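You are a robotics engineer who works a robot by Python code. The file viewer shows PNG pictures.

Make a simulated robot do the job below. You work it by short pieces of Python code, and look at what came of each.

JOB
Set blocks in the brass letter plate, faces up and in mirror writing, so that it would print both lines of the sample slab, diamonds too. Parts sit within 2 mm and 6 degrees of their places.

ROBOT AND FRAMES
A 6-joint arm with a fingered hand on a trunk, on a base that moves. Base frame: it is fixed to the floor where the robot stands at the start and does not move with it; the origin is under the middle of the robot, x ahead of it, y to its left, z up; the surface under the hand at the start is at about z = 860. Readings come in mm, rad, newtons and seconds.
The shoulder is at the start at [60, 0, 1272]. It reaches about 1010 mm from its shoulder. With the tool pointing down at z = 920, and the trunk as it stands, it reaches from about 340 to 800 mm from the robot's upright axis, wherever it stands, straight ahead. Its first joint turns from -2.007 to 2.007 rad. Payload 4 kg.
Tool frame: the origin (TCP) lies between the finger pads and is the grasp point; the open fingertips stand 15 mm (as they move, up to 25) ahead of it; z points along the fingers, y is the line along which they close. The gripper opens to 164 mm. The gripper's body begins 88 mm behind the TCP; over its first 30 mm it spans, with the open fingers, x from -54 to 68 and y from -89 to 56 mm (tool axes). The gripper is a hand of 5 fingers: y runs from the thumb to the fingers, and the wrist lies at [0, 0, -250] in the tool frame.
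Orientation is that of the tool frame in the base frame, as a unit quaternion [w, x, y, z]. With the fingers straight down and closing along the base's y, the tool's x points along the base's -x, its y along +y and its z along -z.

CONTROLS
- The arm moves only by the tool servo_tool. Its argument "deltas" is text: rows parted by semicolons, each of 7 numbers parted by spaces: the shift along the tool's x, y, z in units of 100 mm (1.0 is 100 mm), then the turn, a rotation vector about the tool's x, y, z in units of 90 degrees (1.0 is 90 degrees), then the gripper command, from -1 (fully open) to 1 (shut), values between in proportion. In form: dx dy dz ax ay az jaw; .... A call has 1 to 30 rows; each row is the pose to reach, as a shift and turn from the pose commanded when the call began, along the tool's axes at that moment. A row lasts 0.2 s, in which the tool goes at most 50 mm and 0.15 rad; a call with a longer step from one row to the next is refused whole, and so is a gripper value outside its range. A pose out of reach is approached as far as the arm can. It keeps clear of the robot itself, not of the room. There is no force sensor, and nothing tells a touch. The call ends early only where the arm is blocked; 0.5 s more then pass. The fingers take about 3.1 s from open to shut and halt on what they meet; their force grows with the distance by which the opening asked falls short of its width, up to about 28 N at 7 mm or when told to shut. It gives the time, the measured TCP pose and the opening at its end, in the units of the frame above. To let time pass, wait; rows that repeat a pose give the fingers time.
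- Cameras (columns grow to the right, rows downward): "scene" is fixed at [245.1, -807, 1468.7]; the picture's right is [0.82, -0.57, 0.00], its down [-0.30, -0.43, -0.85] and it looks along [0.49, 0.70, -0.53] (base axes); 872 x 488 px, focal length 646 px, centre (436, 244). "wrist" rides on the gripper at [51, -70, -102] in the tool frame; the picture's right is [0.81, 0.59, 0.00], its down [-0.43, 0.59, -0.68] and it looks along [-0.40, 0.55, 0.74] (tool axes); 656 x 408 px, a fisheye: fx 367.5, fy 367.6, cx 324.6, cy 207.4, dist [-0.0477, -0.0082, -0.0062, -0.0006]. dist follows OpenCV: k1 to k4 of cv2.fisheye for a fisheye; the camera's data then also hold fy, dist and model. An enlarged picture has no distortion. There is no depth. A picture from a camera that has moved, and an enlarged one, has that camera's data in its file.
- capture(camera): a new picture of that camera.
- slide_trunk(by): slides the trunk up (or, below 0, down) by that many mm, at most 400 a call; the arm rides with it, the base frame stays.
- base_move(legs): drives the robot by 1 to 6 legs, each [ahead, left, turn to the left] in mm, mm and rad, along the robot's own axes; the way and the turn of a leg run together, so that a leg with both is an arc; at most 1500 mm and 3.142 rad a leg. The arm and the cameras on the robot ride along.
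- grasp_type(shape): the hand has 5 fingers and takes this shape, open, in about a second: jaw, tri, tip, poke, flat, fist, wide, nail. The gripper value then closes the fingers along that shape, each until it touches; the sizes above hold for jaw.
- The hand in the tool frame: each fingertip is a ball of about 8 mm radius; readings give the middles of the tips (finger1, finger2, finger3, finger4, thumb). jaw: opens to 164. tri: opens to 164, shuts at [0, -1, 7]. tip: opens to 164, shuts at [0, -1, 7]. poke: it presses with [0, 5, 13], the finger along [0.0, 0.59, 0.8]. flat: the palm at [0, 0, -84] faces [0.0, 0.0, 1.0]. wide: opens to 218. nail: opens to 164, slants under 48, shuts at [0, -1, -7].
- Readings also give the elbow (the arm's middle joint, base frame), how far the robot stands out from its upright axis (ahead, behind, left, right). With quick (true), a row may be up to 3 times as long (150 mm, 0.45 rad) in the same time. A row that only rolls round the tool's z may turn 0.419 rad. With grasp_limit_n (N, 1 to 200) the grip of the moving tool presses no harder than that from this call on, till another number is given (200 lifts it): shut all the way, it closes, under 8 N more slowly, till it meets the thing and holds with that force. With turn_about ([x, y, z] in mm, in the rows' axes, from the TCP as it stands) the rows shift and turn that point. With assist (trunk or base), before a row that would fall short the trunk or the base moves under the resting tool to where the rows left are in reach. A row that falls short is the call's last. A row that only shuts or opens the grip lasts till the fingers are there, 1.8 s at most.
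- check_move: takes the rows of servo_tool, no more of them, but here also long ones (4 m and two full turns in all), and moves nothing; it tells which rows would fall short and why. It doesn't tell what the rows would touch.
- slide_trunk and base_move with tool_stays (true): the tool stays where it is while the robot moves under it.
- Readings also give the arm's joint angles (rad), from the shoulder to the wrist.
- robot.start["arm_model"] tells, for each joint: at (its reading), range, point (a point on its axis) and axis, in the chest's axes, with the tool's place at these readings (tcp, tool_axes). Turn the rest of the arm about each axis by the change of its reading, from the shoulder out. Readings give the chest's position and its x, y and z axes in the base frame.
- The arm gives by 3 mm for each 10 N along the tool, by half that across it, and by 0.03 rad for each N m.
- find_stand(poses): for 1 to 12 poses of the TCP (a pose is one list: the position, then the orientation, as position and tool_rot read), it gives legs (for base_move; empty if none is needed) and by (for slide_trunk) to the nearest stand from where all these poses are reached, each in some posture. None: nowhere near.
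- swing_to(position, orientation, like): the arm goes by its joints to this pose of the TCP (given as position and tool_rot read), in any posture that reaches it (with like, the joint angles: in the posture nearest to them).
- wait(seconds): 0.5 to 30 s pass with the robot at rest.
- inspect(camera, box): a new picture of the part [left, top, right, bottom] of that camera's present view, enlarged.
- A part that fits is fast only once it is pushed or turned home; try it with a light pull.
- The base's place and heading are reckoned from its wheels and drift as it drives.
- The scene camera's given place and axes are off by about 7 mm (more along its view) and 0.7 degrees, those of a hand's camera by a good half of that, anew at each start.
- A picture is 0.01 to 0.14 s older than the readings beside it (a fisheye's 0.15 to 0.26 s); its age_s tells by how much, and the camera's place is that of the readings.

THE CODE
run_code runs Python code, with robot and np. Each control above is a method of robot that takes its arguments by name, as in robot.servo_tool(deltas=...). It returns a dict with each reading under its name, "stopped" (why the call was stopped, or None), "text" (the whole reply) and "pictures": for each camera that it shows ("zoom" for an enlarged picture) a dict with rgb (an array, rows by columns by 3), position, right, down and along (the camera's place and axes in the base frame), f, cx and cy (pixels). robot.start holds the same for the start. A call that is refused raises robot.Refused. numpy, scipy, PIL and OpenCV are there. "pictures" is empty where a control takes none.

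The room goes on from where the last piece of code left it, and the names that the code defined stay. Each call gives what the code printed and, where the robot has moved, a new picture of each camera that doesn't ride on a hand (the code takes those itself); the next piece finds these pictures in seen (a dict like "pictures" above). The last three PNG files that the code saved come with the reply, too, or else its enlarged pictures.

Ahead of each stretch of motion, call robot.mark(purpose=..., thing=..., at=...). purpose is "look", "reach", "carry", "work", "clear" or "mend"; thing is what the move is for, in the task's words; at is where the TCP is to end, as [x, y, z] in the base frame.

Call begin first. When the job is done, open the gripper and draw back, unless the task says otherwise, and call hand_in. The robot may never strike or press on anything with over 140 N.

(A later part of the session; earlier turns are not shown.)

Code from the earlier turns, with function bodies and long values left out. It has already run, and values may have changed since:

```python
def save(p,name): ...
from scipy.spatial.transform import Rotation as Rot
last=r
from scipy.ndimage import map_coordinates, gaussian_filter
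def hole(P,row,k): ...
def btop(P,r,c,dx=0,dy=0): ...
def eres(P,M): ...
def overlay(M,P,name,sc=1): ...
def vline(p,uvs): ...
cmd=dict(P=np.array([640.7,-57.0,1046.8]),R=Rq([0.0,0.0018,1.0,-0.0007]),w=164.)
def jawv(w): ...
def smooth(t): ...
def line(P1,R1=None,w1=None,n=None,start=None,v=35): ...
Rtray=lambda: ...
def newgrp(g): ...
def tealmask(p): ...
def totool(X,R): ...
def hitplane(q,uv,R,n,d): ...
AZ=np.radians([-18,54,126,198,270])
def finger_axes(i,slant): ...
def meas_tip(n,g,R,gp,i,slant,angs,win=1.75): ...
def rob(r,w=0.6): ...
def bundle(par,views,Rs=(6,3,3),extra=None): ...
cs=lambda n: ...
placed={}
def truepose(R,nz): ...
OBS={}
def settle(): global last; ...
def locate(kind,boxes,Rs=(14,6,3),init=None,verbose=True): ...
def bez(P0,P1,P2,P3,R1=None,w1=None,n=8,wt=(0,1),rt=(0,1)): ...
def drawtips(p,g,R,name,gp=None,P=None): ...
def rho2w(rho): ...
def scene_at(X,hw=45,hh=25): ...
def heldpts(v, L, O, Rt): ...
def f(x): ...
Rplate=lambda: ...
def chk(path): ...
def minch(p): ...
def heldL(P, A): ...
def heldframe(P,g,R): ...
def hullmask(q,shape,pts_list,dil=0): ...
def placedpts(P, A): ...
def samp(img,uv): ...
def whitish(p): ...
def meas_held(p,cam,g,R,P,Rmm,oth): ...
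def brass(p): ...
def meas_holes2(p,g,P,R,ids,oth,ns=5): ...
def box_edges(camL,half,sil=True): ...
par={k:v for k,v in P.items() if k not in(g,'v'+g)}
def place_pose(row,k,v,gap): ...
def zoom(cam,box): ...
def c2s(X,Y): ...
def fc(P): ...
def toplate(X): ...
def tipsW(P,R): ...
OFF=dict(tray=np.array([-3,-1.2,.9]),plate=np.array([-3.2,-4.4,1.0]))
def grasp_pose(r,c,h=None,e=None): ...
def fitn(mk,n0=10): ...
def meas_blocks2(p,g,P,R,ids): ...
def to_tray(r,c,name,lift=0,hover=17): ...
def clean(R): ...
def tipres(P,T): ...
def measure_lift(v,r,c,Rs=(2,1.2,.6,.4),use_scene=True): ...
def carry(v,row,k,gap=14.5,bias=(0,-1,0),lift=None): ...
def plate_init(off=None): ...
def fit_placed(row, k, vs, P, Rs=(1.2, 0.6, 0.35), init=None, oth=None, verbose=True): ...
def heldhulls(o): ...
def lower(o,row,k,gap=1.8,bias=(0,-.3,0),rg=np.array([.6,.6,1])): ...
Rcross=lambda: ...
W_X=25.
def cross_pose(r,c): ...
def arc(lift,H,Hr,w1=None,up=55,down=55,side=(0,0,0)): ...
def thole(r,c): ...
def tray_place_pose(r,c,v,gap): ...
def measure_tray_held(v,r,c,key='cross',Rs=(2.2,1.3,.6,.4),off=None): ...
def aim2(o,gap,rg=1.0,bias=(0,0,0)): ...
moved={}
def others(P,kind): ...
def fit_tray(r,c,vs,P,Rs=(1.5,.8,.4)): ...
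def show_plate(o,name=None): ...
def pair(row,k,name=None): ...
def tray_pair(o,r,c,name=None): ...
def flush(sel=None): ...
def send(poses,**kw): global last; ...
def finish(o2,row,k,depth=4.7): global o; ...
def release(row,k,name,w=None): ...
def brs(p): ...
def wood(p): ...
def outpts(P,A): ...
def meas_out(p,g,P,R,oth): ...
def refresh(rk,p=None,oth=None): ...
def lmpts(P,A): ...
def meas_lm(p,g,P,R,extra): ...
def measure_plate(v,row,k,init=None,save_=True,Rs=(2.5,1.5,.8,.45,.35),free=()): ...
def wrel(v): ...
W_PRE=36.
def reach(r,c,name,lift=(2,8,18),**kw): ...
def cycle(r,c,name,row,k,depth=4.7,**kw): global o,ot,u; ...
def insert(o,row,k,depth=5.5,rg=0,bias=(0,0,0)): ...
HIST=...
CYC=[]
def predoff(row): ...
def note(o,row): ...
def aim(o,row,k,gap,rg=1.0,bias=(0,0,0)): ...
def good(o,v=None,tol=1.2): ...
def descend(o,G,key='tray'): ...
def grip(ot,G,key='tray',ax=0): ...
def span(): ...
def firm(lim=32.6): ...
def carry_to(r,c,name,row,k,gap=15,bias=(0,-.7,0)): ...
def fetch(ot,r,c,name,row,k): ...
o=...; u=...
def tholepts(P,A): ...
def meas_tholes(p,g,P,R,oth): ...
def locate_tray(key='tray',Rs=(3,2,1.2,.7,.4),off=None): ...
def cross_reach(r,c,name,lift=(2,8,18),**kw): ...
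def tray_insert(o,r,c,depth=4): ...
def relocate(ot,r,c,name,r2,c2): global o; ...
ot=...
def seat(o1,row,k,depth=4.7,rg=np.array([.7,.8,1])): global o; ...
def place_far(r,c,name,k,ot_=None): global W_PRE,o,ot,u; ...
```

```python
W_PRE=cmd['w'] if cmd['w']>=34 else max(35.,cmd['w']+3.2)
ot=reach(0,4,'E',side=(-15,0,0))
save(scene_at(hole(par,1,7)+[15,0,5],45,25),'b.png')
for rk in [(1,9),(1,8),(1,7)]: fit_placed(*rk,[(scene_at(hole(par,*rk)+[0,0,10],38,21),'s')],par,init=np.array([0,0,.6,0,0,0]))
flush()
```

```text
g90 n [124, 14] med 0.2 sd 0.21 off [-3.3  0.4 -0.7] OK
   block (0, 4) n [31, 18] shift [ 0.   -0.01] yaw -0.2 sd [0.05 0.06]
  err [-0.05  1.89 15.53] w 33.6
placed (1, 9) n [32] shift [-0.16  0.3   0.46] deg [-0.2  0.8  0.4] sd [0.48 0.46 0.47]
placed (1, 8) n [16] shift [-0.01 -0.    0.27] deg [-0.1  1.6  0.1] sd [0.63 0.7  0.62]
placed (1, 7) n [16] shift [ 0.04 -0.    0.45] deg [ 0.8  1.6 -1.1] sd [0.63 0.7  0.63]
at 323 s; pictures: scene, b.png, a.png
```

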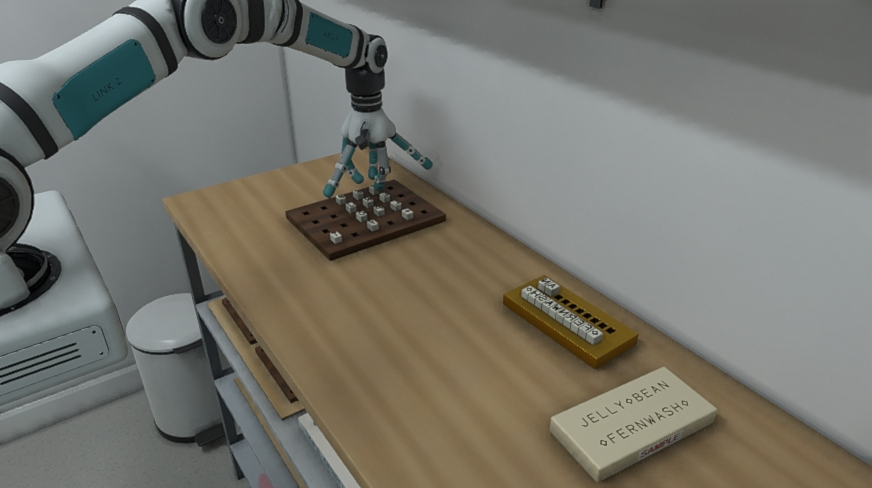

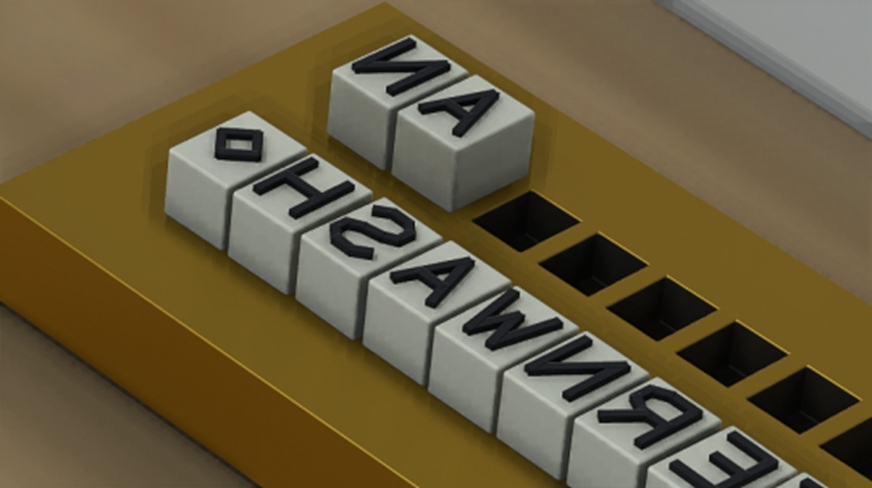

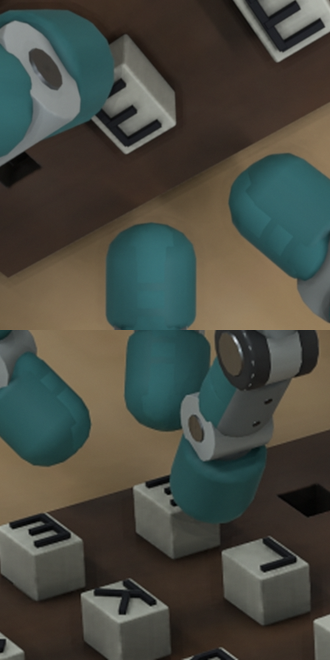

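```python
ot['G']=ot['G']+[0,-.8,.4]
place_far(0,4,'E',7,ot)
```

```text
g91 n [136, 32] med 0.19 sd 0.17 off [-3.1 -0.1  0.4] OK
  at grip err [0.17 0.73 0.2 ]
  tips [[11.3, 15.8, 7.2], [-11.0, 16.2, 7.4], [0.1, -19.8, 6.9]] span 35.8
  tips [[8.4, 10.0, 7.3], [-7.6, 10.6, 7.0], [-0.4, -22.1, 7.6]] span 32.4
  tips [[6.8, 9.2, 6.7], [-7.1, 8.7, 6.9], [-97.8, -31.7, 0.0], [-0.3, -21.3, 7.0]]
g92 n [39, 111, 137] [59, 35] med 0.53 [0.21, 0.57] v [ 0.2 -5.4  3.4] [ 3.1 -1.  -0.1] | err [ 1.07 -1.31 14.94] deg [-0.8  1.9 -0.6] off [-2.6 -4.6  0.4]
g93 n [72, 97, 116] [36, 27] med 0.46 [0.12, 0.13] v [ 0.  -5.7  3.3] [2.6 0.9 0.2] | err [-0.39  0.27  1.45] deg [-0.1  0.   0. ] off [-3.1 -4.  -0.4]
g94 n [102, 89, 99] [32, 10] med 0.46 [0.12, 0.21] v [ 0.  -5.5  3.2] [2.9 1.3 0.7] | err [-0.56  0.09 -3.65] deg [ 0.3  0.3 -0.5] off [-3.7 -4.1 -0.2]
[-0.4, -29.1, 7.7]
placed (0, 7) n [13] shift [-0.03  0.04  0.6 ] deg [0.1 0.2 0.1] sd [0.52 0.43 0.49]
at 339 s; pictures: scene, a.png
```

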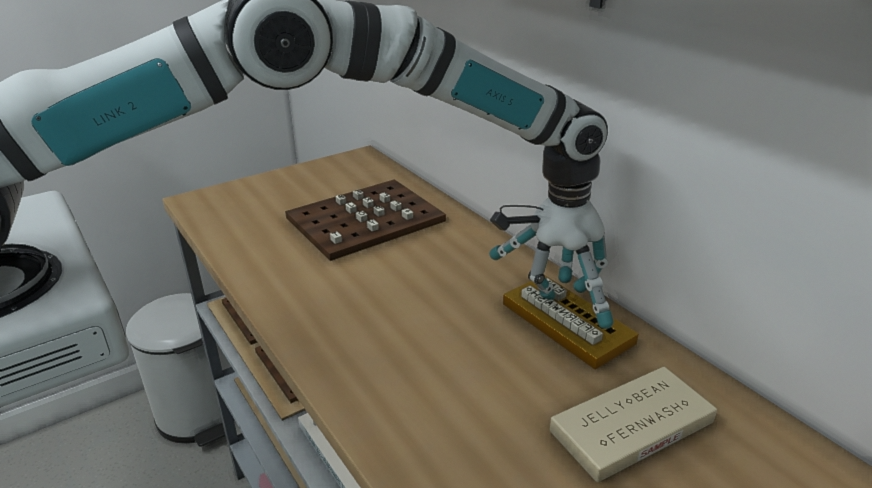

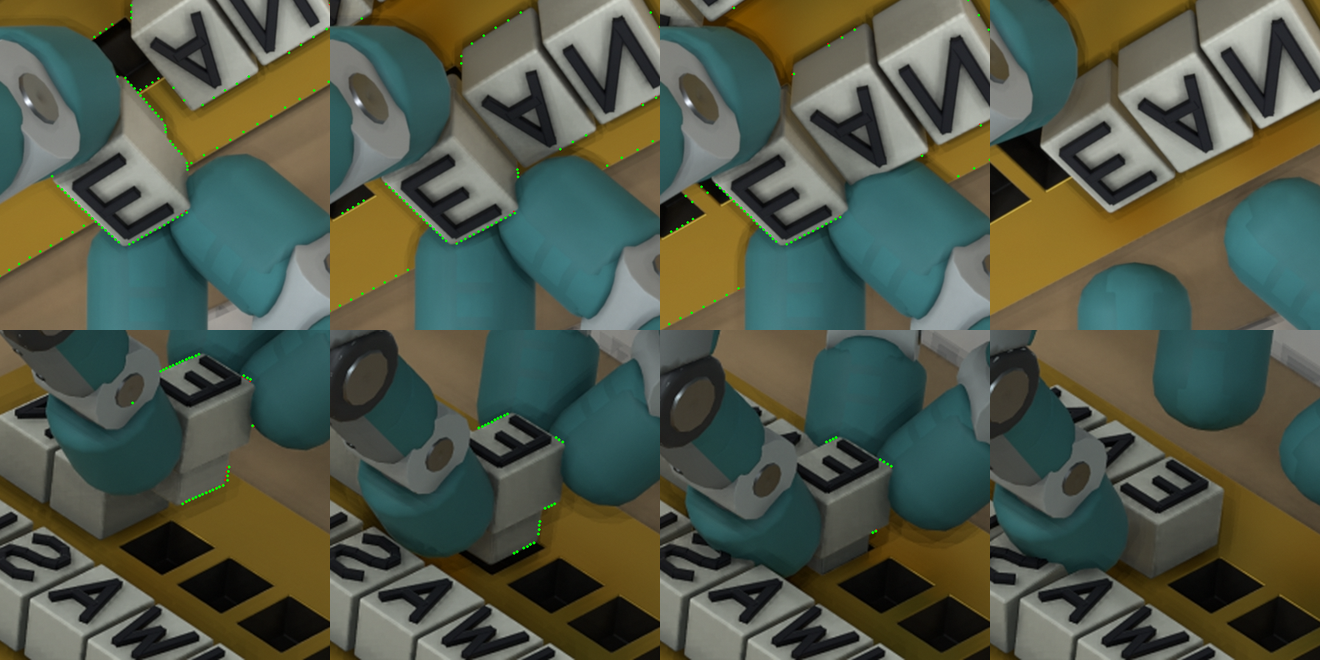

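```python
def whitish(p):
    if '_wh' not in p:
        a=gaussian_filter(p['rgb'].astype(float),(0.7,0.7,0));p['_wh']=((a.min(2)/(a.max(2)+1)>0.62)&(a.min(2)>45)&(a[...,0]>=a[...,2]*.92)).astype(float)
    return p['_wh']
def release(row,k,name,w=None):
    robot.mark(purpose='clear',thing='block '+name,at=(cmd['P']+[0,0,18]).tolist())
    send([(cmd['P'],cmd['R'],22)]);t1=last['fingertips'][4]
    send([(cmd['P'],cmd['R'],W_PRE if w is None else w)]);print('  thumb',t1,last['fingertips'][4]);placed[(row,k)]=name
    return fit_placed(row,k,[(scene_at(hole(par,row,k)+[0,0,15],38,21),'s')],par,init=np.array([0,0,.6,0,0,0]))
def good(o,v=None,tol=1.2):
    nb=[len(M['A']) for M in o['Mb']]
    ok=o['sd'][o['g']][:3].max()<.3 and len(nb)==2 and min(nb)>22 and o['medh']<.75 and max(o['medb'])<.8 and np.abs(o['P']-o['cP']-OFF['plate']).max()<3
    if v is not None: ok=ok and np.abs(o['v'][:3]-v[:3]).max()<tol
    if not ok: print('   BAD sd',o['sd'][o['g']].round(2),o['sd']['v'+o['g']].round(2))
    return ok
VNOM=np.array([-.2,-6.0,3.3,0.035,0.012,0.01]);OFF['tray']=np.array([-3.45,-1.1,.65])
place_far(0,2,'B',6)
```

```text
g95 n [80, 27] med 0.16 sd 0.24 off [-3.8 -1.5  0.6] OK
   block (0, 2) n [33, 26] shift [ 0.01 -0.01] yaw -0.2 sd [0.04 0.06]
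  err [-0.31 -0.4  16.96] w 34.0
g96 n [80, 29] med 0.14 sd 0.23 off [-3.5 -1.5  1.2] OK
  at grip err [ 0.01 -0.29  0.61]
  tips [[10.8, 15.6, 6.6], [-11.0, 15.9, 7.3], [0.4, -20.3, 6.9]] span 36.0
  tips [[7.6, 10.2, 8.1], [-8.4, 9.6, 7.8], [-0.1, -21.0, 6.9]] span 30.9
  tips [[6.8, 10.2, 6.5], [-8.0, 10.0, 7.1], [-97.9, -31.9, 0.2], [0.6, -20.0, 6.3]]
g97 n [25, 114, 150] [59, 39] med 0.49 [0.13, 0.16] v [ 0.1 -5.1  2.9] [ 2.3  1.3 -0.9] | err [ 0.93 -0.05 14.46] deg [0.5 0.3 1.5] off [-3.  -4.  -0.5]
g98 n [79, 86, 132] [40, 48] med 0.47 [0.3, 0.25] v [ 0.1 -5.1  2.9] [ 2.8  1.6 -1.1] | err [-0.33 -0.07  2.52] deg [0.4 0.4 0.1] off [-3.2 -3.9  0.3]
g99 n [108, 78, 117] [34, 16] med 0.47 [0.15, 0.37] v [ 0.5 -4.9  2.9] [ 4.5  0.4 -1.2] | err [-0.68  0.15 -3.32] deg [-0.8  2.2  0.2] off [-3.4 -3.7  0.3]
  thumb [-0.4, -22.2, 7.0] [0.5, -23.0, 6.7]
placed (0, 6) n [23] shift [-0.11  0.17  0.62] deg [0.2 0.2 0.1] sd [0.52 0.41 0.47]
at 360 s; pictures: scene, a.png
```

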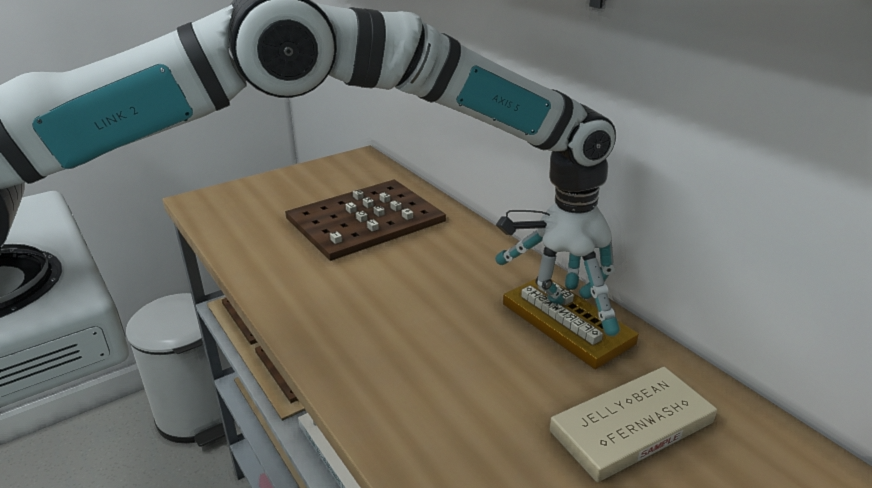

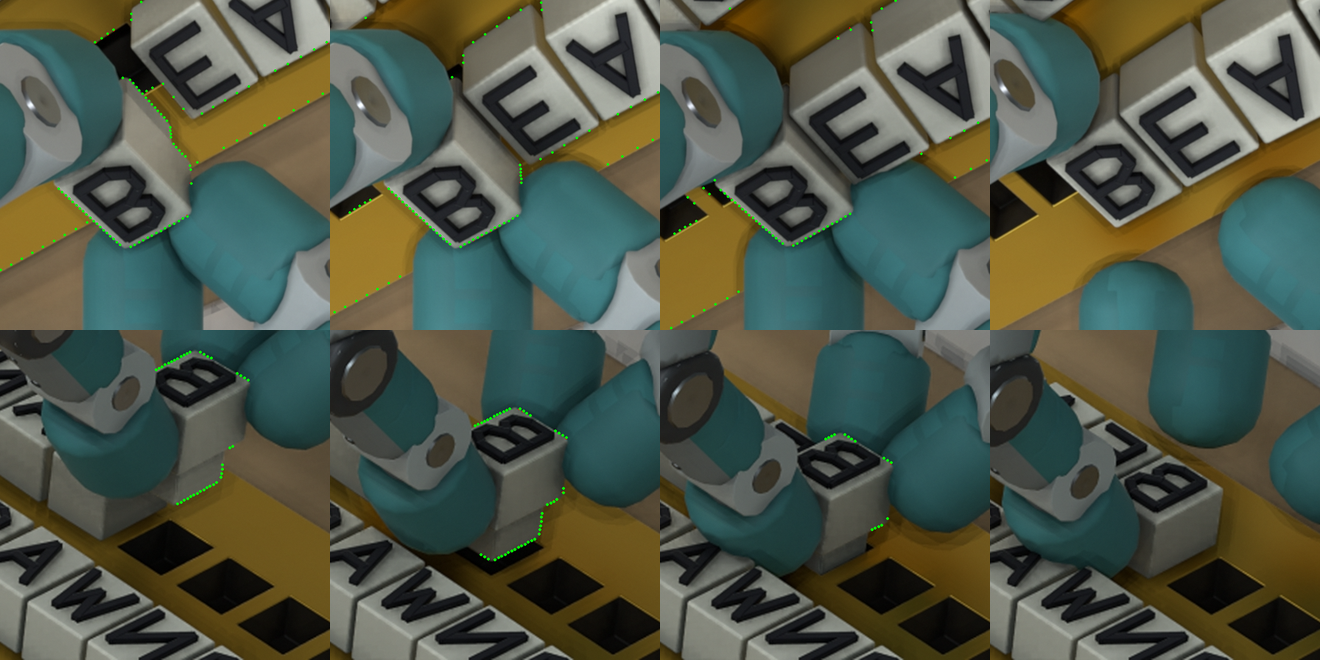

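```python
place_far(3,4,'diamond',5)
```

```text
g100 n [316, 27] med 0.25 sd 0.17 off [-3.2 -1.7 -0.2] OK
   block (3, 4) n [33, 35] shift [ 0.   -0.07] yaw -0.1 sd [0.05 0.07]
  err [ 0.2  -0.58 16.19] w 34.4
g101 n [255, 18] med 0.32 sd 0.17 off [-2.8 -1.2  0.9] OK
  at grip err [0.62 0.08 0.54]
  tips [[10.7, 14.5, 6.9], [-11.1, 16.1, 6.9], [-0.4, -21.1, 7.2]] span 36.4
  tips [[7.2, 10.4, 6.4], [-8.6, 10.1, 7.0], [0.0, -22.1, 7.3]] span 32.4
  tips [[7.9, 7.6, 7.1], [-6.5, 7.4, 6.5], [-97.3, -31.5, 0.8], [0.0, -22.1, 7.3]]
g102 n [36, 92, 171] [58, 41] med 0.41 [0.16, 0.07] v [ 0.8 -7.2  3.4] [ 2.4  0.5 -1.2] | err [-1.77  1.19 14.05] deg [-0.3  0.4  2. ] off [-3.6 -3.  -0.4]
g103 n [105, 77, 130] [36, 54] med 0.37 [0.24, 0.2] v [ 0.8 -7.1  3.4] [ 1.9 -0.8 -1.7] | err [-0.31 -0.29  0.93] deg [-1.6 -0.5  0.2] off [-4.  -3.1 -1.2]
g104 n [126, 69, 118] [34, 31] med 0.36 [0.13, 0.34] v [ 1.1 -7.2  3.2] [ 3.2 -3.4 -0.9] | err [-0.96 -0.95 -3.48] deg [-4.1  0.7 -0.6] off [-4.  -3.7 -0.6]
  thumb [-0.3, -25.3, 7.1] [0.5, -30.5, 7.0]
placed (0, 5) n [26] shift [-0.07  0.16  0.52] deg [-0.1  0.5  2.9] sd [0.53 0.41 0.48]
at 383 s; pictures: scene, a.png
```

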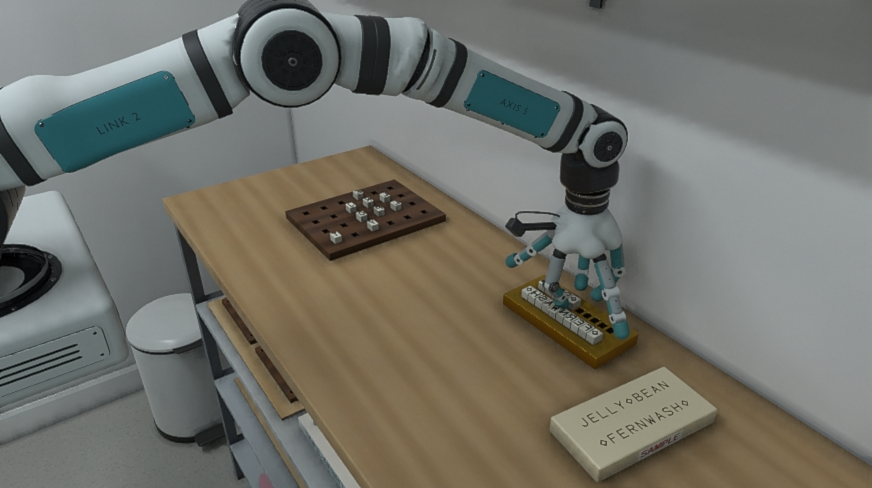

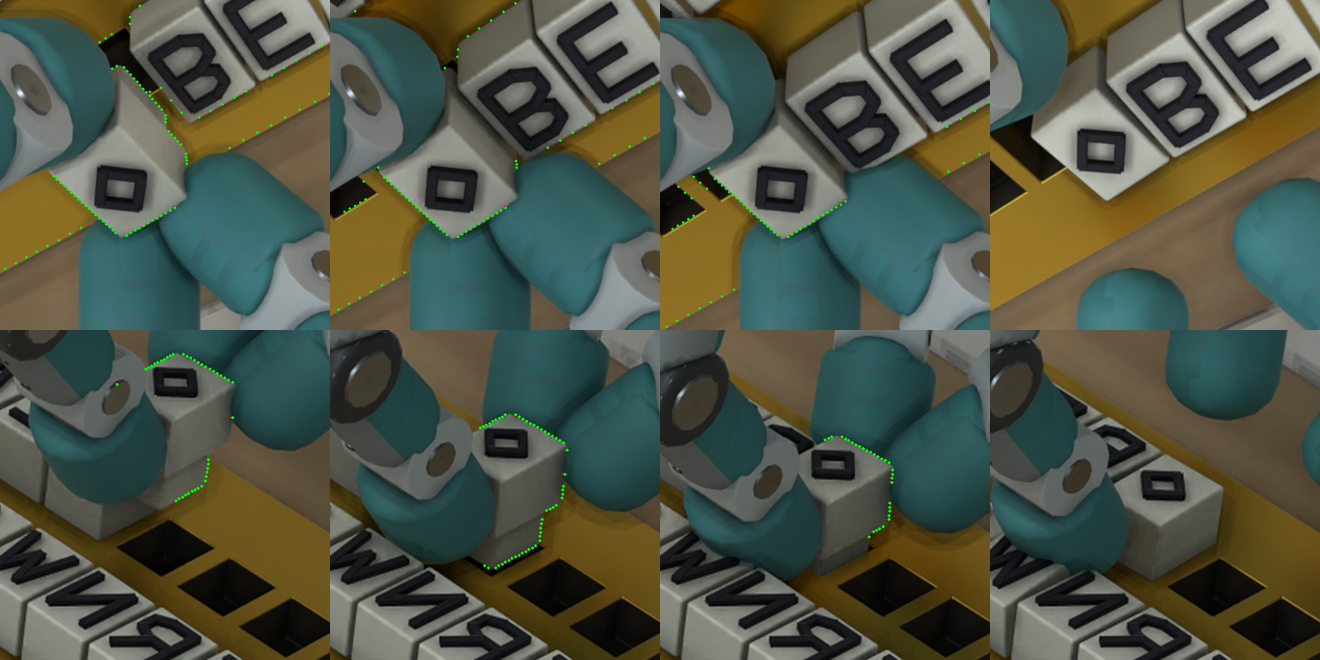

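```python
def release(row,k,name,w=None):
    robot.mark(purpose='clear',thing='block '+name,at=(cmd['P']+[0,0,18]).tolist())
    send([(cmd['P'],cmd['R'],22),(cmd['P'],cmd['R'],W_PRE if w is None else w)]);print('  thumb',last['fingertips'][4]);placed[(row,k)]=name
    return fit_placed(row,k,[(scene_at(hole(par,row,k)+[0,0,15],38,21),'s')],par,init=np.array([0,0,.6,0,0,0]))
place_far(3,2,'Y',4)
```

```text
g105 n [296, 61] med 0.18 sd 0.15 off [-4.1 -2.  -0.4] OK
   block (3, 2) n [33, 32] shift [ 0.03 -0.06] yaw -0.1 sd [0.04 0.06]
  err [-0.6  -0.86 15.96] w 33.5
g106 n [255, 50] med 0.17 sd 0.13 off [-3.7 -1.9  1.1] OK
  at grip err [-0.01 -0.49  0.78]
  tips [[7.5, 9.6, 7.7], [-8.6, 11.4, 7.3], [0.1, -21.7, 7.2]] span 32.2
  tips [[7.5, 9.6, 7.7], [-8.6, 11.4, 7.3], [0.1, -21.7, 7.2]] span 32.2
  tips [[6.5, 8.1, 7.1], [-6.6, 8.8, 7.0], [-100.7, -32.3, -2.1], [0.1, -21.7, 7.2]]
g107 n [25, 91, 177] [45, 53] med 0.49 [0.13, 0.17] v [-0.3 -7.2  5. ] [ 0.6 -4.8  5. ] | err [-0.37 -2.38 12.25] deg [-5.4 -1.6 -4.4] off [-3.  -3.6 -0.7]
g108 n [44, 77, 162] [46, 57] med 0.42 [0.12, 0.2] v [-0.3 -7.1  5.2] [ 0.3 -4.8  4.9] | err [ 1.09 -0.8   1.96] deg [-1.6 -0.7 -0.2] off [-2.2 -4.3 -0.2]
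g109 n [75, 69, 137] [33, 36] med 0.40 [0.13, 0.33] v [-0.2 -7.2  5. ] [ 1.3 -5.4  5.3] | err [-0.15 -0.3  -2.86] deg [-2.2  0.3 -0.6] off [-2.6 -4.1  0.3]
  thumb [-0.1, -27.3, 5.9]
placed (0, 4) n [25] shift [ 0.09 -0.01  0.74] deg [-0.1  0.4  1.4] sd [0.53 0.4  0.48]
at 403 s; pictures: scene, a.png
```

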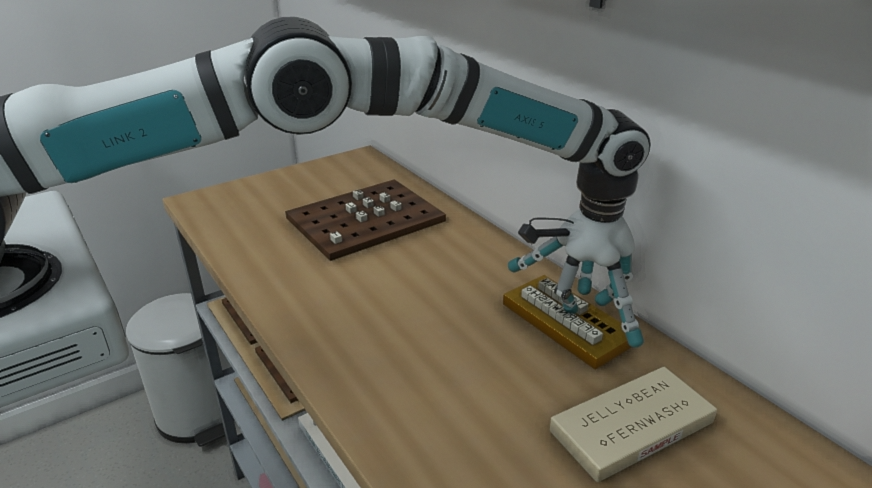

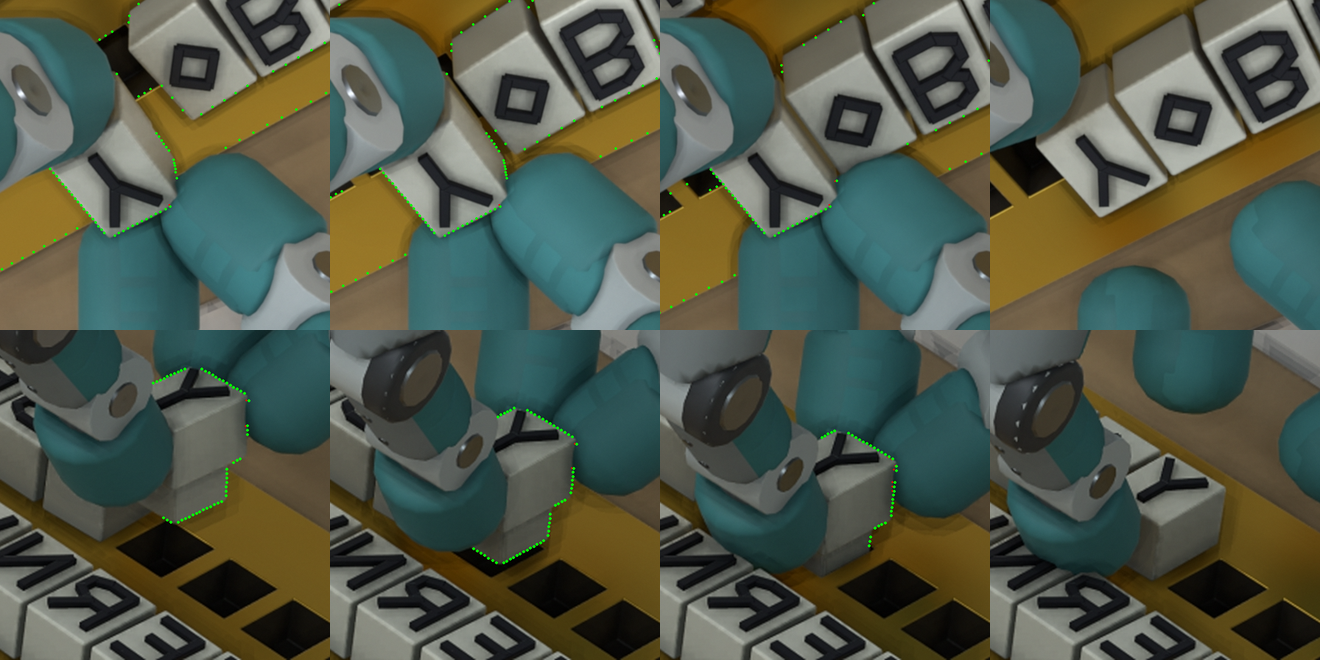

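```python
H_GRIP=4.4
def firm(lim=31.3):
    for i in range(4):
        s0=span()
        if s0<lim: break
        settle()
        if s0<lim+1.7 and span()<lim+1.7: break
    print('  tips',np.array(last['fingertips'])[[1,2,4]].tolist(),'span',round(span(),1));return span()
place_far(2,4,'L',3)
```

```text
g110 n [279, 29] med 0.24 sd 0.18 off [-3.9 -1.6  1. ] OK
   block (2, 4) n [32, 36] shift [-0.11 -0.26] yaw 3.2 sd [0.04 0.07]
  err [-0.32 -0.27 17.32] w 34.9
g111 n [241, 26] med 0.29 sd 0.14 off [-2.8 -0.8  1.5] OK
  at grip err [0.8  0.47 0.76]
  tips [[10.1, 16.0, 6.5], [-12.1, 16.2, 6.2], [0.1, -20.7, 5.7]] span 36.8
  tips [[6.2, 7.5, 6.9], [-7.3, 7.7, 6.8], [-0.2, -23.2, 6.4]] span 30.8
  tips [[8.0, 6.2, 6.9], [-6.4, 6.0, 5.6], [-96.7, -31.7, -0.1], [-0.4, -23.9, 6.7]]
g112 n [32, 84, 157] [56, 48] med 0.47 [0.13, 0.14] v [ 1.  -8.9  4.7] [-4.3 -3.6  0.9] | err [-0.69 -1.26 12.33] deg [-4.1 -6.3 -0.2] off [-3.3 -4.1 -1. ]
   BAD sd [0.17 0.22 0.19 0.   0.   0.  ] [0.09 0.12 0.14 0.01 0.   0.01]
Traceback (most recent call last):
  File "code86", line 10, in <module>
    place_far(2,4,'L',3)
    ~~~~~~~~~^^^^^^^^^^^
  File "code80", line 23, in place_far
    o=seat(o,0,k,3.7)
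  File "code80", line 4, in seat
    assert o1['ok'];CYC.clear();note(o1,row);oa=dict(o1);rg=rg.copy()
           ~~^^^^^^
AssertionError
at 419 s; pictures: scene, a.png
```

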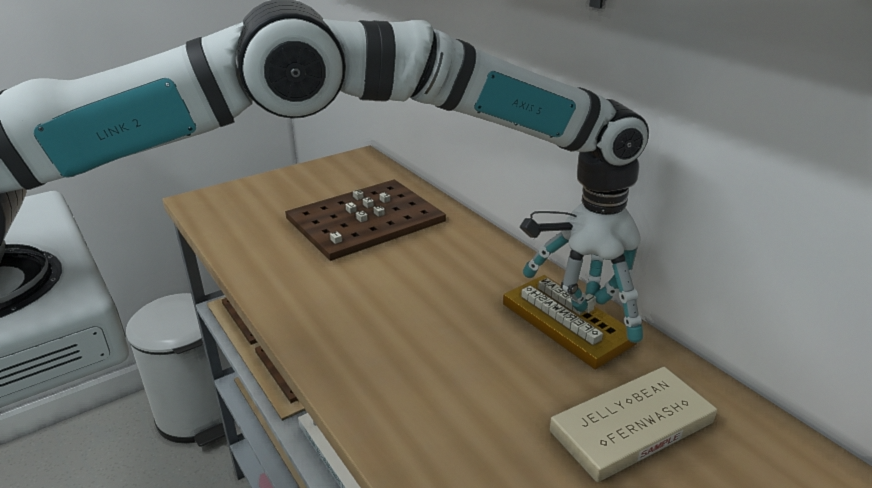

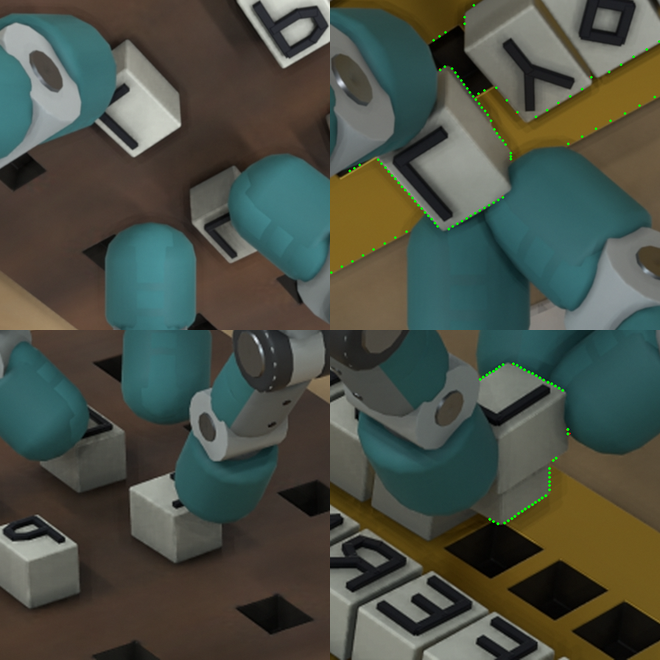

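```python
o['ok']=good(o)
try:
    o=seat(o,0,3,3.9,rg=np.array([.7,.55,1]));u=release(0,3,'L',wrel(o['v']));pair(0,3)
finally: flush()
```

```text
g113 n [58, 69, 143] [40, 54] med 0.39 [0.3, 0.24] v [ 1.  -8.9  4.7] [-4.1 -3.8  0.5] | err [ 0.58 -0.41  1.97] deg [-1.6 -3.   0. ] off [-2.7 -4.1 -0.4]
g114 n [81, 63, 118] [33, 31] med 0.39 [0.13, 0.25] v [ 0.9 -8.4  4.3] [-1.9 -3.9  0.5] | err [-0.18  0.45 -2.7 ] deg [-1.7 -0.7  0. ] off [-2.9 -3.4  0.4]
  thumb [0.6, -30.8, 4.7]
placed (0, 3) n [29] shift [-0.08  0.19  0.39] deg [-0.2  1.1  0.7] sd [0.53 0.39 0.49]
at 425 s; pictures: scene, a.png
```

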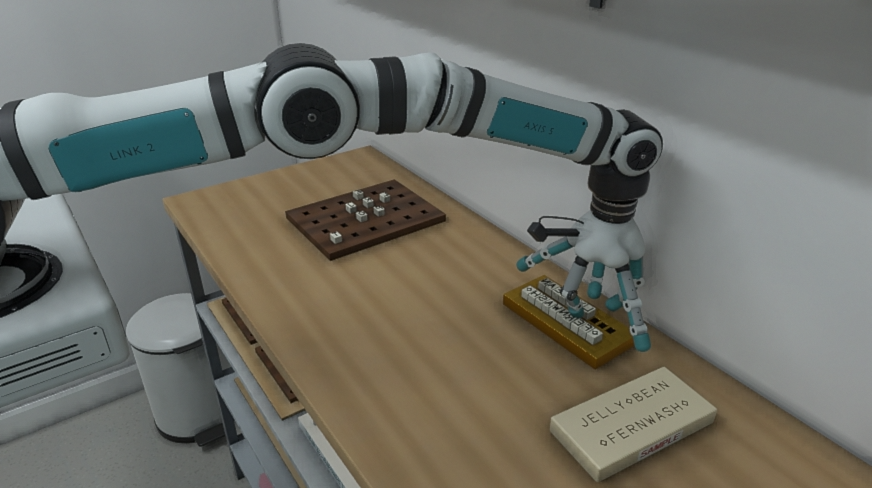

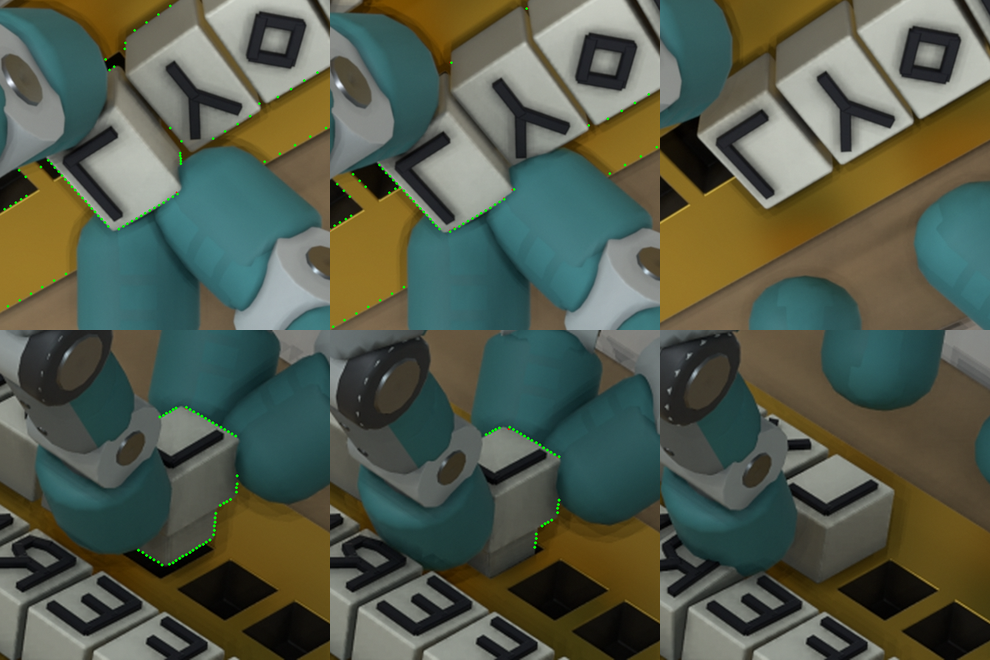

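```python
E_OFF=6.0;VNOM=np.array([0,-5.8,3.2,0.03,0.005,0.005]);OFF['tray']=np.array([-3.3,-1.1,.95])
_seat=seat
def seat(o1,row,k,depth=4.7,rg=np.array([.7,.8,1])):
    pitch=(o1['Rot']*Rplate().inv()).as_rotvec()[1];dy=-rg[1]*o1['rerr'][1];rg=rg.copy()
    if pitch+dy>np.radians(.3): rg[1]=-(np.radians(.3)-pitch)/o1['rerr'][1]
    assert abs(o1['rerr'][1]*(1-rg[1]))<np.radians(5)
    return _seat(o1,row,k,depth,rg)
place_far(1,4,'L',2)
```

```text
g115 n [202, 59] med 0.25 sd 0.2 off [-3.1 -1.2  0.5] OK
   block (1, 4) n [35, 34] shift [ 0.01 -0.05] yaw -0.1 sd [0.04 0.06]
  err [ 0.25 -0.13 16.53] w 38.1
g116 n [225, 66] med 0.26 sd 0.15 off [-2.9 -1.4  1.7] OK
  at grip err [ 0.31 -0.21  0.88]
  tips [[12.3, 17.1, 7.2], [-12.5, 17.2, 6.4], [-0.2, -20.7, 6.6]] span 37.8
  tips [[8.0, 10.1, 6.9], [-8.0, 11.1, 6.7], [-0.2, -20.7, 6.6]] span 31.3
  tips [[6.3, 8.5, 7.4], [-7.2, 9.2, 6.9], [-96.8, -31.9, 0.9], [-0.2, -20.7, 6.6]]
g117 n [16, 76, 165] [58, 52] med 0.49 [0.12, 0.19] v [-0.8 -5.9  3.4] [ 2.5 -0.1  2.1] | err [-0.76 -2.1  14.72] deg [-0.5  0.6 -1.7] off [-3.7 -4.5  0.3]
g118 n [15, 74, 145] [39, 56] med 0.42 [0.2, 0.18] v [-0.9 -5.9  3.5] [ 2.4 -0.   1.9] | err [-0.64 -0.18  1.85] deg [ 0.8  0.2 -0.2] off [-4.  -4.2 -0. ]
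g119 n [35, 69, 130] [34, 30] med 0.45 [0.12, 0.23] v [-0.8 -5.7  3.4] [ 2.6 -0.3  2.4] | err [-0.55 -0.22 -3.52] deg [ 0.6  0.3 -0.8] off [-4.3 -4.3  0. ]
  thumb [0.3, -28.0, 5.9]
placed (0, 2) n [25] shift [0.02 0.   0.4 ] deg [-0.   0.6 -0.8] sd [0.54 0.38 0.49]
at 447 s; pictures: scene, a.png
```

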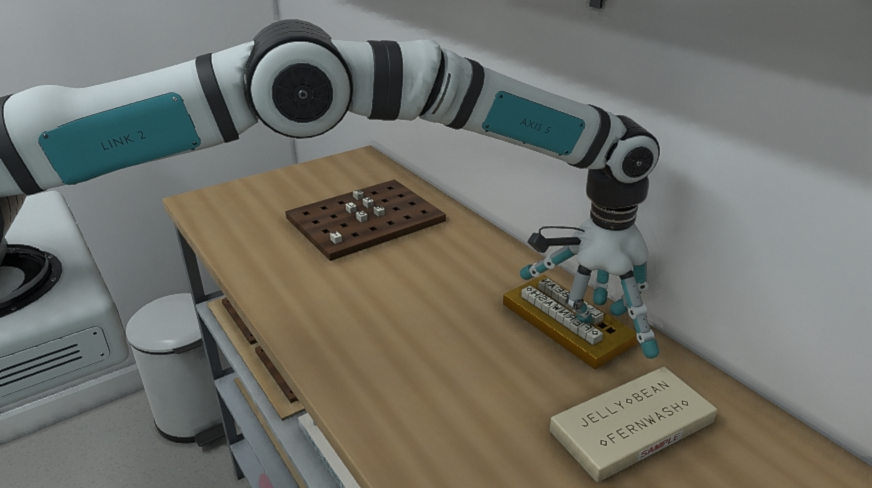

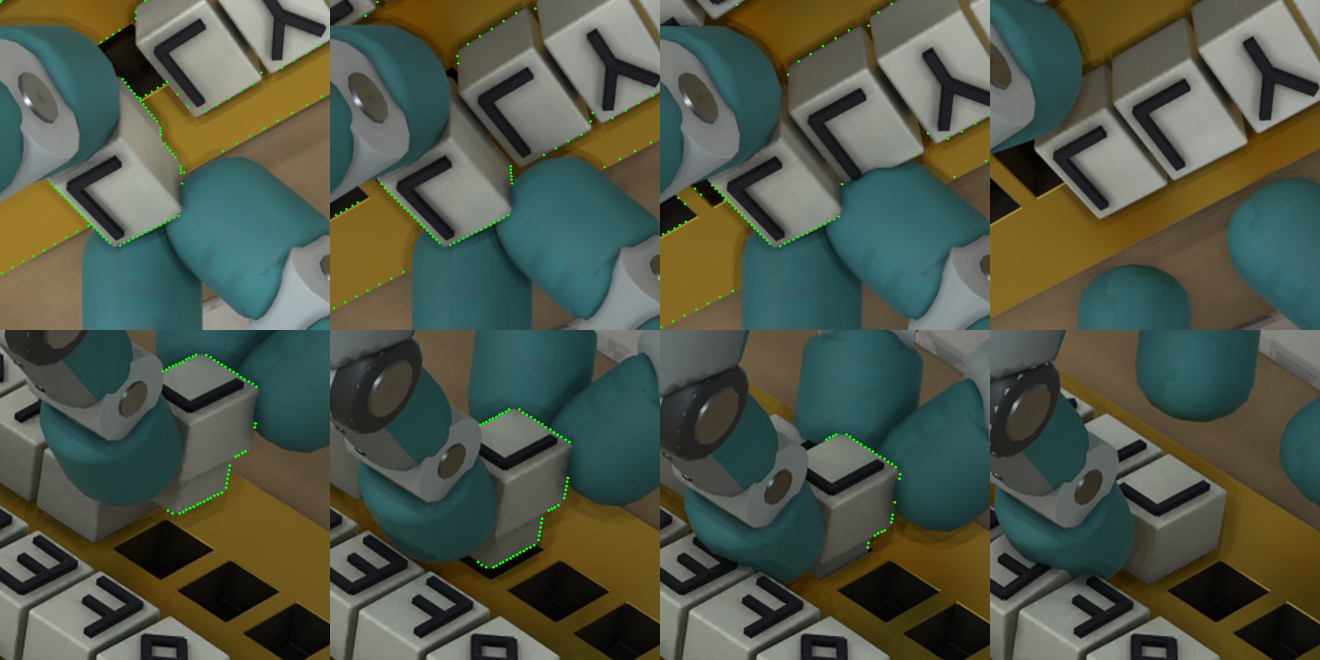

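```python
def predoff(row):
    m=np.mean(HIST[row][-14:],0);p=m+np.array([.55,.4,.4])*(CYC[-1]-m)
    if len(CYC)>1: p=p+.15*(CYC[-2]-m)
    return p
OFF['tray']=np.array([-3.3,-.7,.9])
place_far(0,3,'E',1)
```

```text
g120 n [34, 30] med 0.28 sd 0.25 off [-4.  -0.6  0.6] OK
   block (0, 3) n [32, 29] shift [ 0.54 -0.55] yaw -0.3 sd [0.05 0.07]
  err [-1.23  0.63 16.69] w 34.6
g121 n [33, 41] med 0.25 sd 0.21 off [-4.1 -1.3  1.4] OK
  at grip err [-0.58 -0.63  0.62]
  tips [[12.4, 15.9, 7.2], [-12.2, 16.1, 7.0], [0.6, -18.4, 7.0]] span 34.4
  tips [[8.0, 10.7, 7.1], [-8.6, 10.3, 7.0], [0.2, -20.7, 7.2]] span 31.2
  tips [[8.2, 10.0, 6.4], [-7.5, 11.1, 5.7], [-101.0, -33.0, -2.3], [-0.2, -18.7, 6.5]]
g122 n [19, 63, 175] [44, 35] med 0.55 [0.11, 0.2] v [-1.8 -6.9  2.6] [ 1.5 -1.  11.6] | err [-1.45 -4.37 14.91] deg [ -1.   -0.3 -11.2] off [-3.7 -5.6 -0.3]
Traceback (most recent call last):
  File "code89", line 7, in <module>
    place_far(0,3,'E',1)
    ~~~~~~~~~^^^^^^^^^^^
  File "code80", line 23, in place_far
    o=seat(o,0,k,3.7)
  File "code88", line 8, in seat
    return _seat(o1,row,k,depth,rg)
  File "code80", line 4, in seat
    assert o1['ok'];CYC.clear();note(o1,row);oa=dict(o1);rg=rg.copy()
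           ~~^^^^^^
AssertionError
at 464 s; pictures: scene, a.png
```

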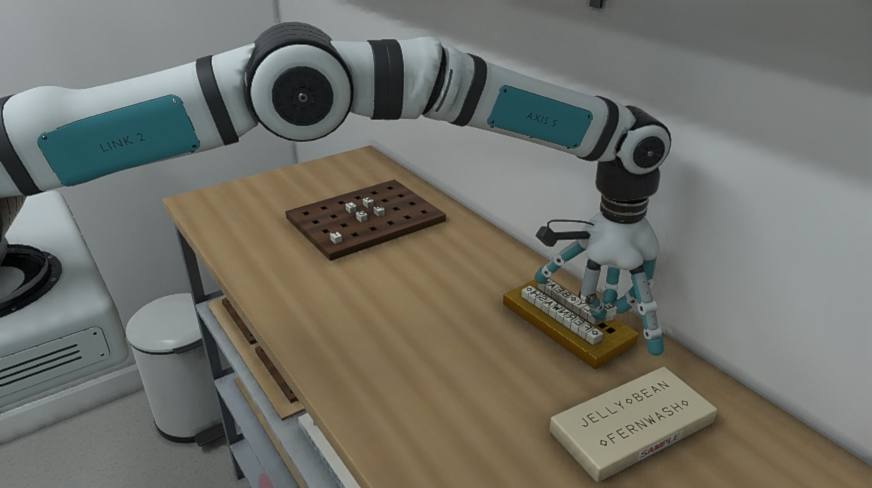

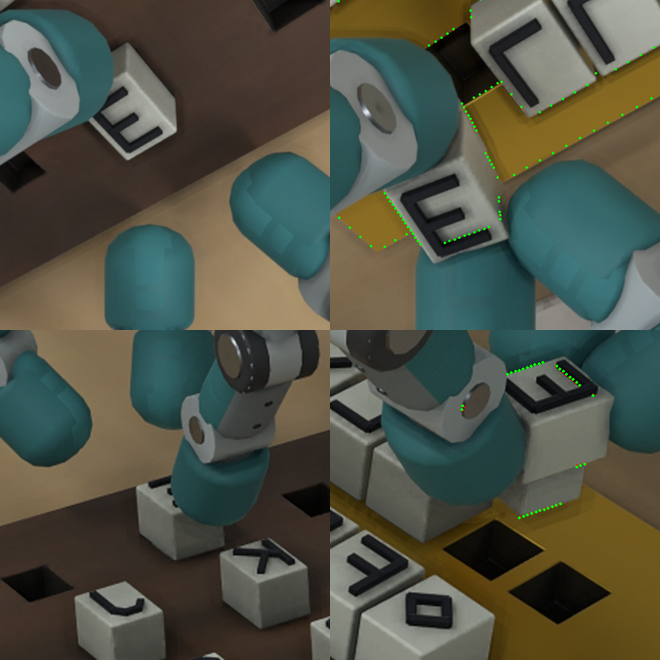

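```python
o=measure_plate(np.array([-2.8,-3.5,2.8,.03,0,.2]),0,1,init=o['nz'],Rs=(1.2,.8,.45,.35));print(good(o));flush()
v=o['v'];Rb=Rot.from_rotvec(v[3:]);rad=np.array([np.cos(AZ[1]),np.sin(AZ[1]),0])
for rho in np.arange(20,8,-.1):
    L=Rb.inv().apply(rad*rho+[0,0,6.5]-v[:3]);d=np.linalg.norm(np.maximum(np.abs(L[:2])-par['blk'][:2]/2,0))
    if d<7.7: break
need=np.sqrt(max(0,64-(L[1]-8.92)**2));print('finger 2 in block frame',L,'deepest free insertion',21.5-L[2]-13.1-need)
```

```text
g123 n [19, 58, 170] [52, 65] med 0.55 [0.07, 0.2] v [-2.3 -4.   2.5] [ 1.5 -1.1 11.8] | err [ 1.5  -4.91 14.97] deg [ -1.1  -0.4 -11.5] off [-3.6 -5.7 -0.4]
True
finger 2 in block frame [13.295  12.7609  3.4054] deepest free insertion -2.023061964776626
at 464 s; pictures: a.png
```

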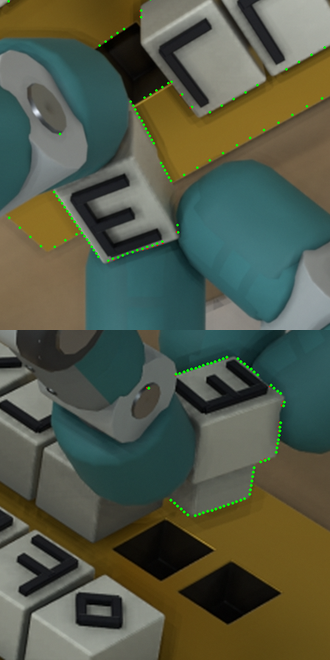

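```python
v=o['v'].copy();OFF['tray']=np.array([-3.3,-1.5,.7])
Hp,Hr=tray_place_pose(3,3,v,14)
robot.mark(purpose='mend',thing='block E, turned in the grip',at=(Hp-[0,0,18]).tolist())
send(arc((2,7,14),Hp-OFF['tray'],Hr,up=35,down=45,side=(-15,0,0)));settle();print(last['fingertips'])
o=measure_tray_held(v,3,3,key='tray');flush()
```

```text
[[101.1, -32.5, -2.8], [8.0, 10.3, 5.6], [-7.5, 9.4, 6.2], [-101.0, -33.0, -2.3], [-0.2, -18.7, 6.5]]
g124 n [209, 42] med 0.3 sd 0.27 off [-4.1 -1.  -0.4] OK
   n [63, 47] med [0.31, 0.22] v [-2.39 -4.24  1.81] [ 1.3 -0.3 13.7] sd [0.1  0.16 0.11 0.01 0.   0.01]
   end err [-1.    0.25 13.58] rot deg [-0.   1.  -1.6]
at 470 s; pictures: scene, a.png
```

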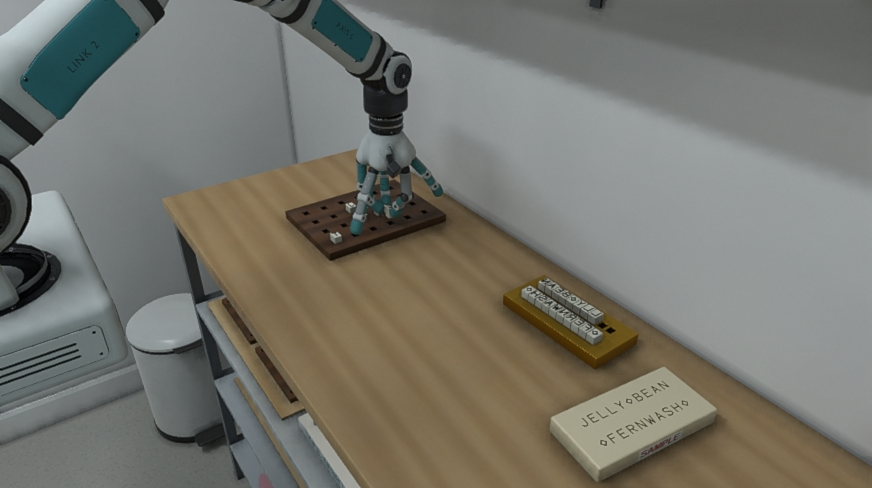

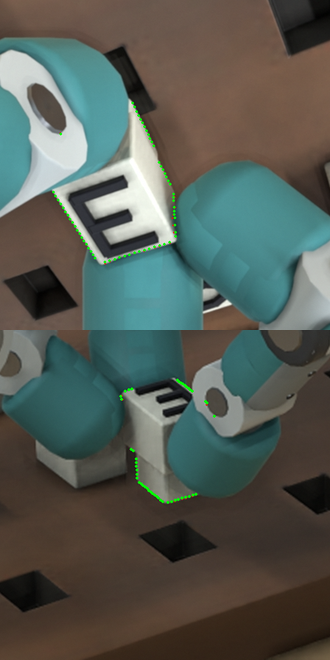

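```python
o1=o;Pn,Rn=aim2(o1,-4.5,np.array([0,0,1.]));Pn=Pn+.5*(o1['P']-o1['cP']-OFF['tray']);P0=cmd['P'].copy();d=Pn-P0
send([(P0+d*f,Rn,0) for f in([.8,.8,.15],[1,1,.42],[1,1,.66],[1,1,.82],[1,1,.94],[1,1,1])]);settle()
try:
    o=measure_tray_held(o1['v'],3,3,key='tray',Rs=(1.2,.7,.4))
    assert o['err'][2]<-2.8 and np.abs(o['v'][:3]-o1['v'][:3]).max()<1.3
    send([(cmd['P'],cmd['R'],29)]);moved[(3,3)]='E'
    E_OFF=6.6;G=grasp_pose(3,3);T=G-OFF['tray']+[0,0,2.5];P0=cmd['P'].copy();R0=cmd['R'];rv=(Rtray()*R0.inv()).as_rotvec();d=T-P0
    robot.mark(purpose='mend',thing='block E, fresh grip',at=G.tolist())
    send([(P0+d*f,Rot.from_rotvec(rv*a)*R0,w) for f,a,w in[([.3,0,0],.3,29),([.7,0,0],.7,37),([1,.3,.3],1,37),([1,.8,.8],1,37),([1,1,1],1,37)]]);settle()
    ot=locate_tray('tray');u=fit_tray(3,3,[(ot['ps'][0],ot['g']),(scene_at(btop(par,3,3),38,21),'s')],ot['par'])
    ot['G']=G+[u[0],0,0];print('err',ot['P']-ot['G'],last['fingertips']);tray_pair(ot,3,3)
finally: flush()
```

```text
g125 n [166, 19] med 0.2 sd 0.28 off [-4.2 -1.  -0.5] OK
   n [54, 32] med [0.59, 0.25] v [-2.49 -4.18  1.92] [ 1.9 -0.4 14.4] sd [0.12 0.17 0.15 0.02 0.01 0.01]
   end err [-0.38  0.16 -5.29] rot deg [-0.6  0.9 -0.8]
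g126 n [178, 45] med 0.46 sd 0.21 off [-3.8 -1.1  0.4] OK
   block (3, 3) n [38, 22] shift [0.66 0.19] yaw -0.8 sd [0.04 0.06]
err [-1.1357  0.3589  2.1796] [[113.1, -35.7, -11.2], [16.7, 22.3, 4.8], [-15.3, 21.3, 6.7], [-112.5, -35.8, -10.7], [0.4, -25.9, 6.4]]
at 476 s; pictures: scene, a.png
```

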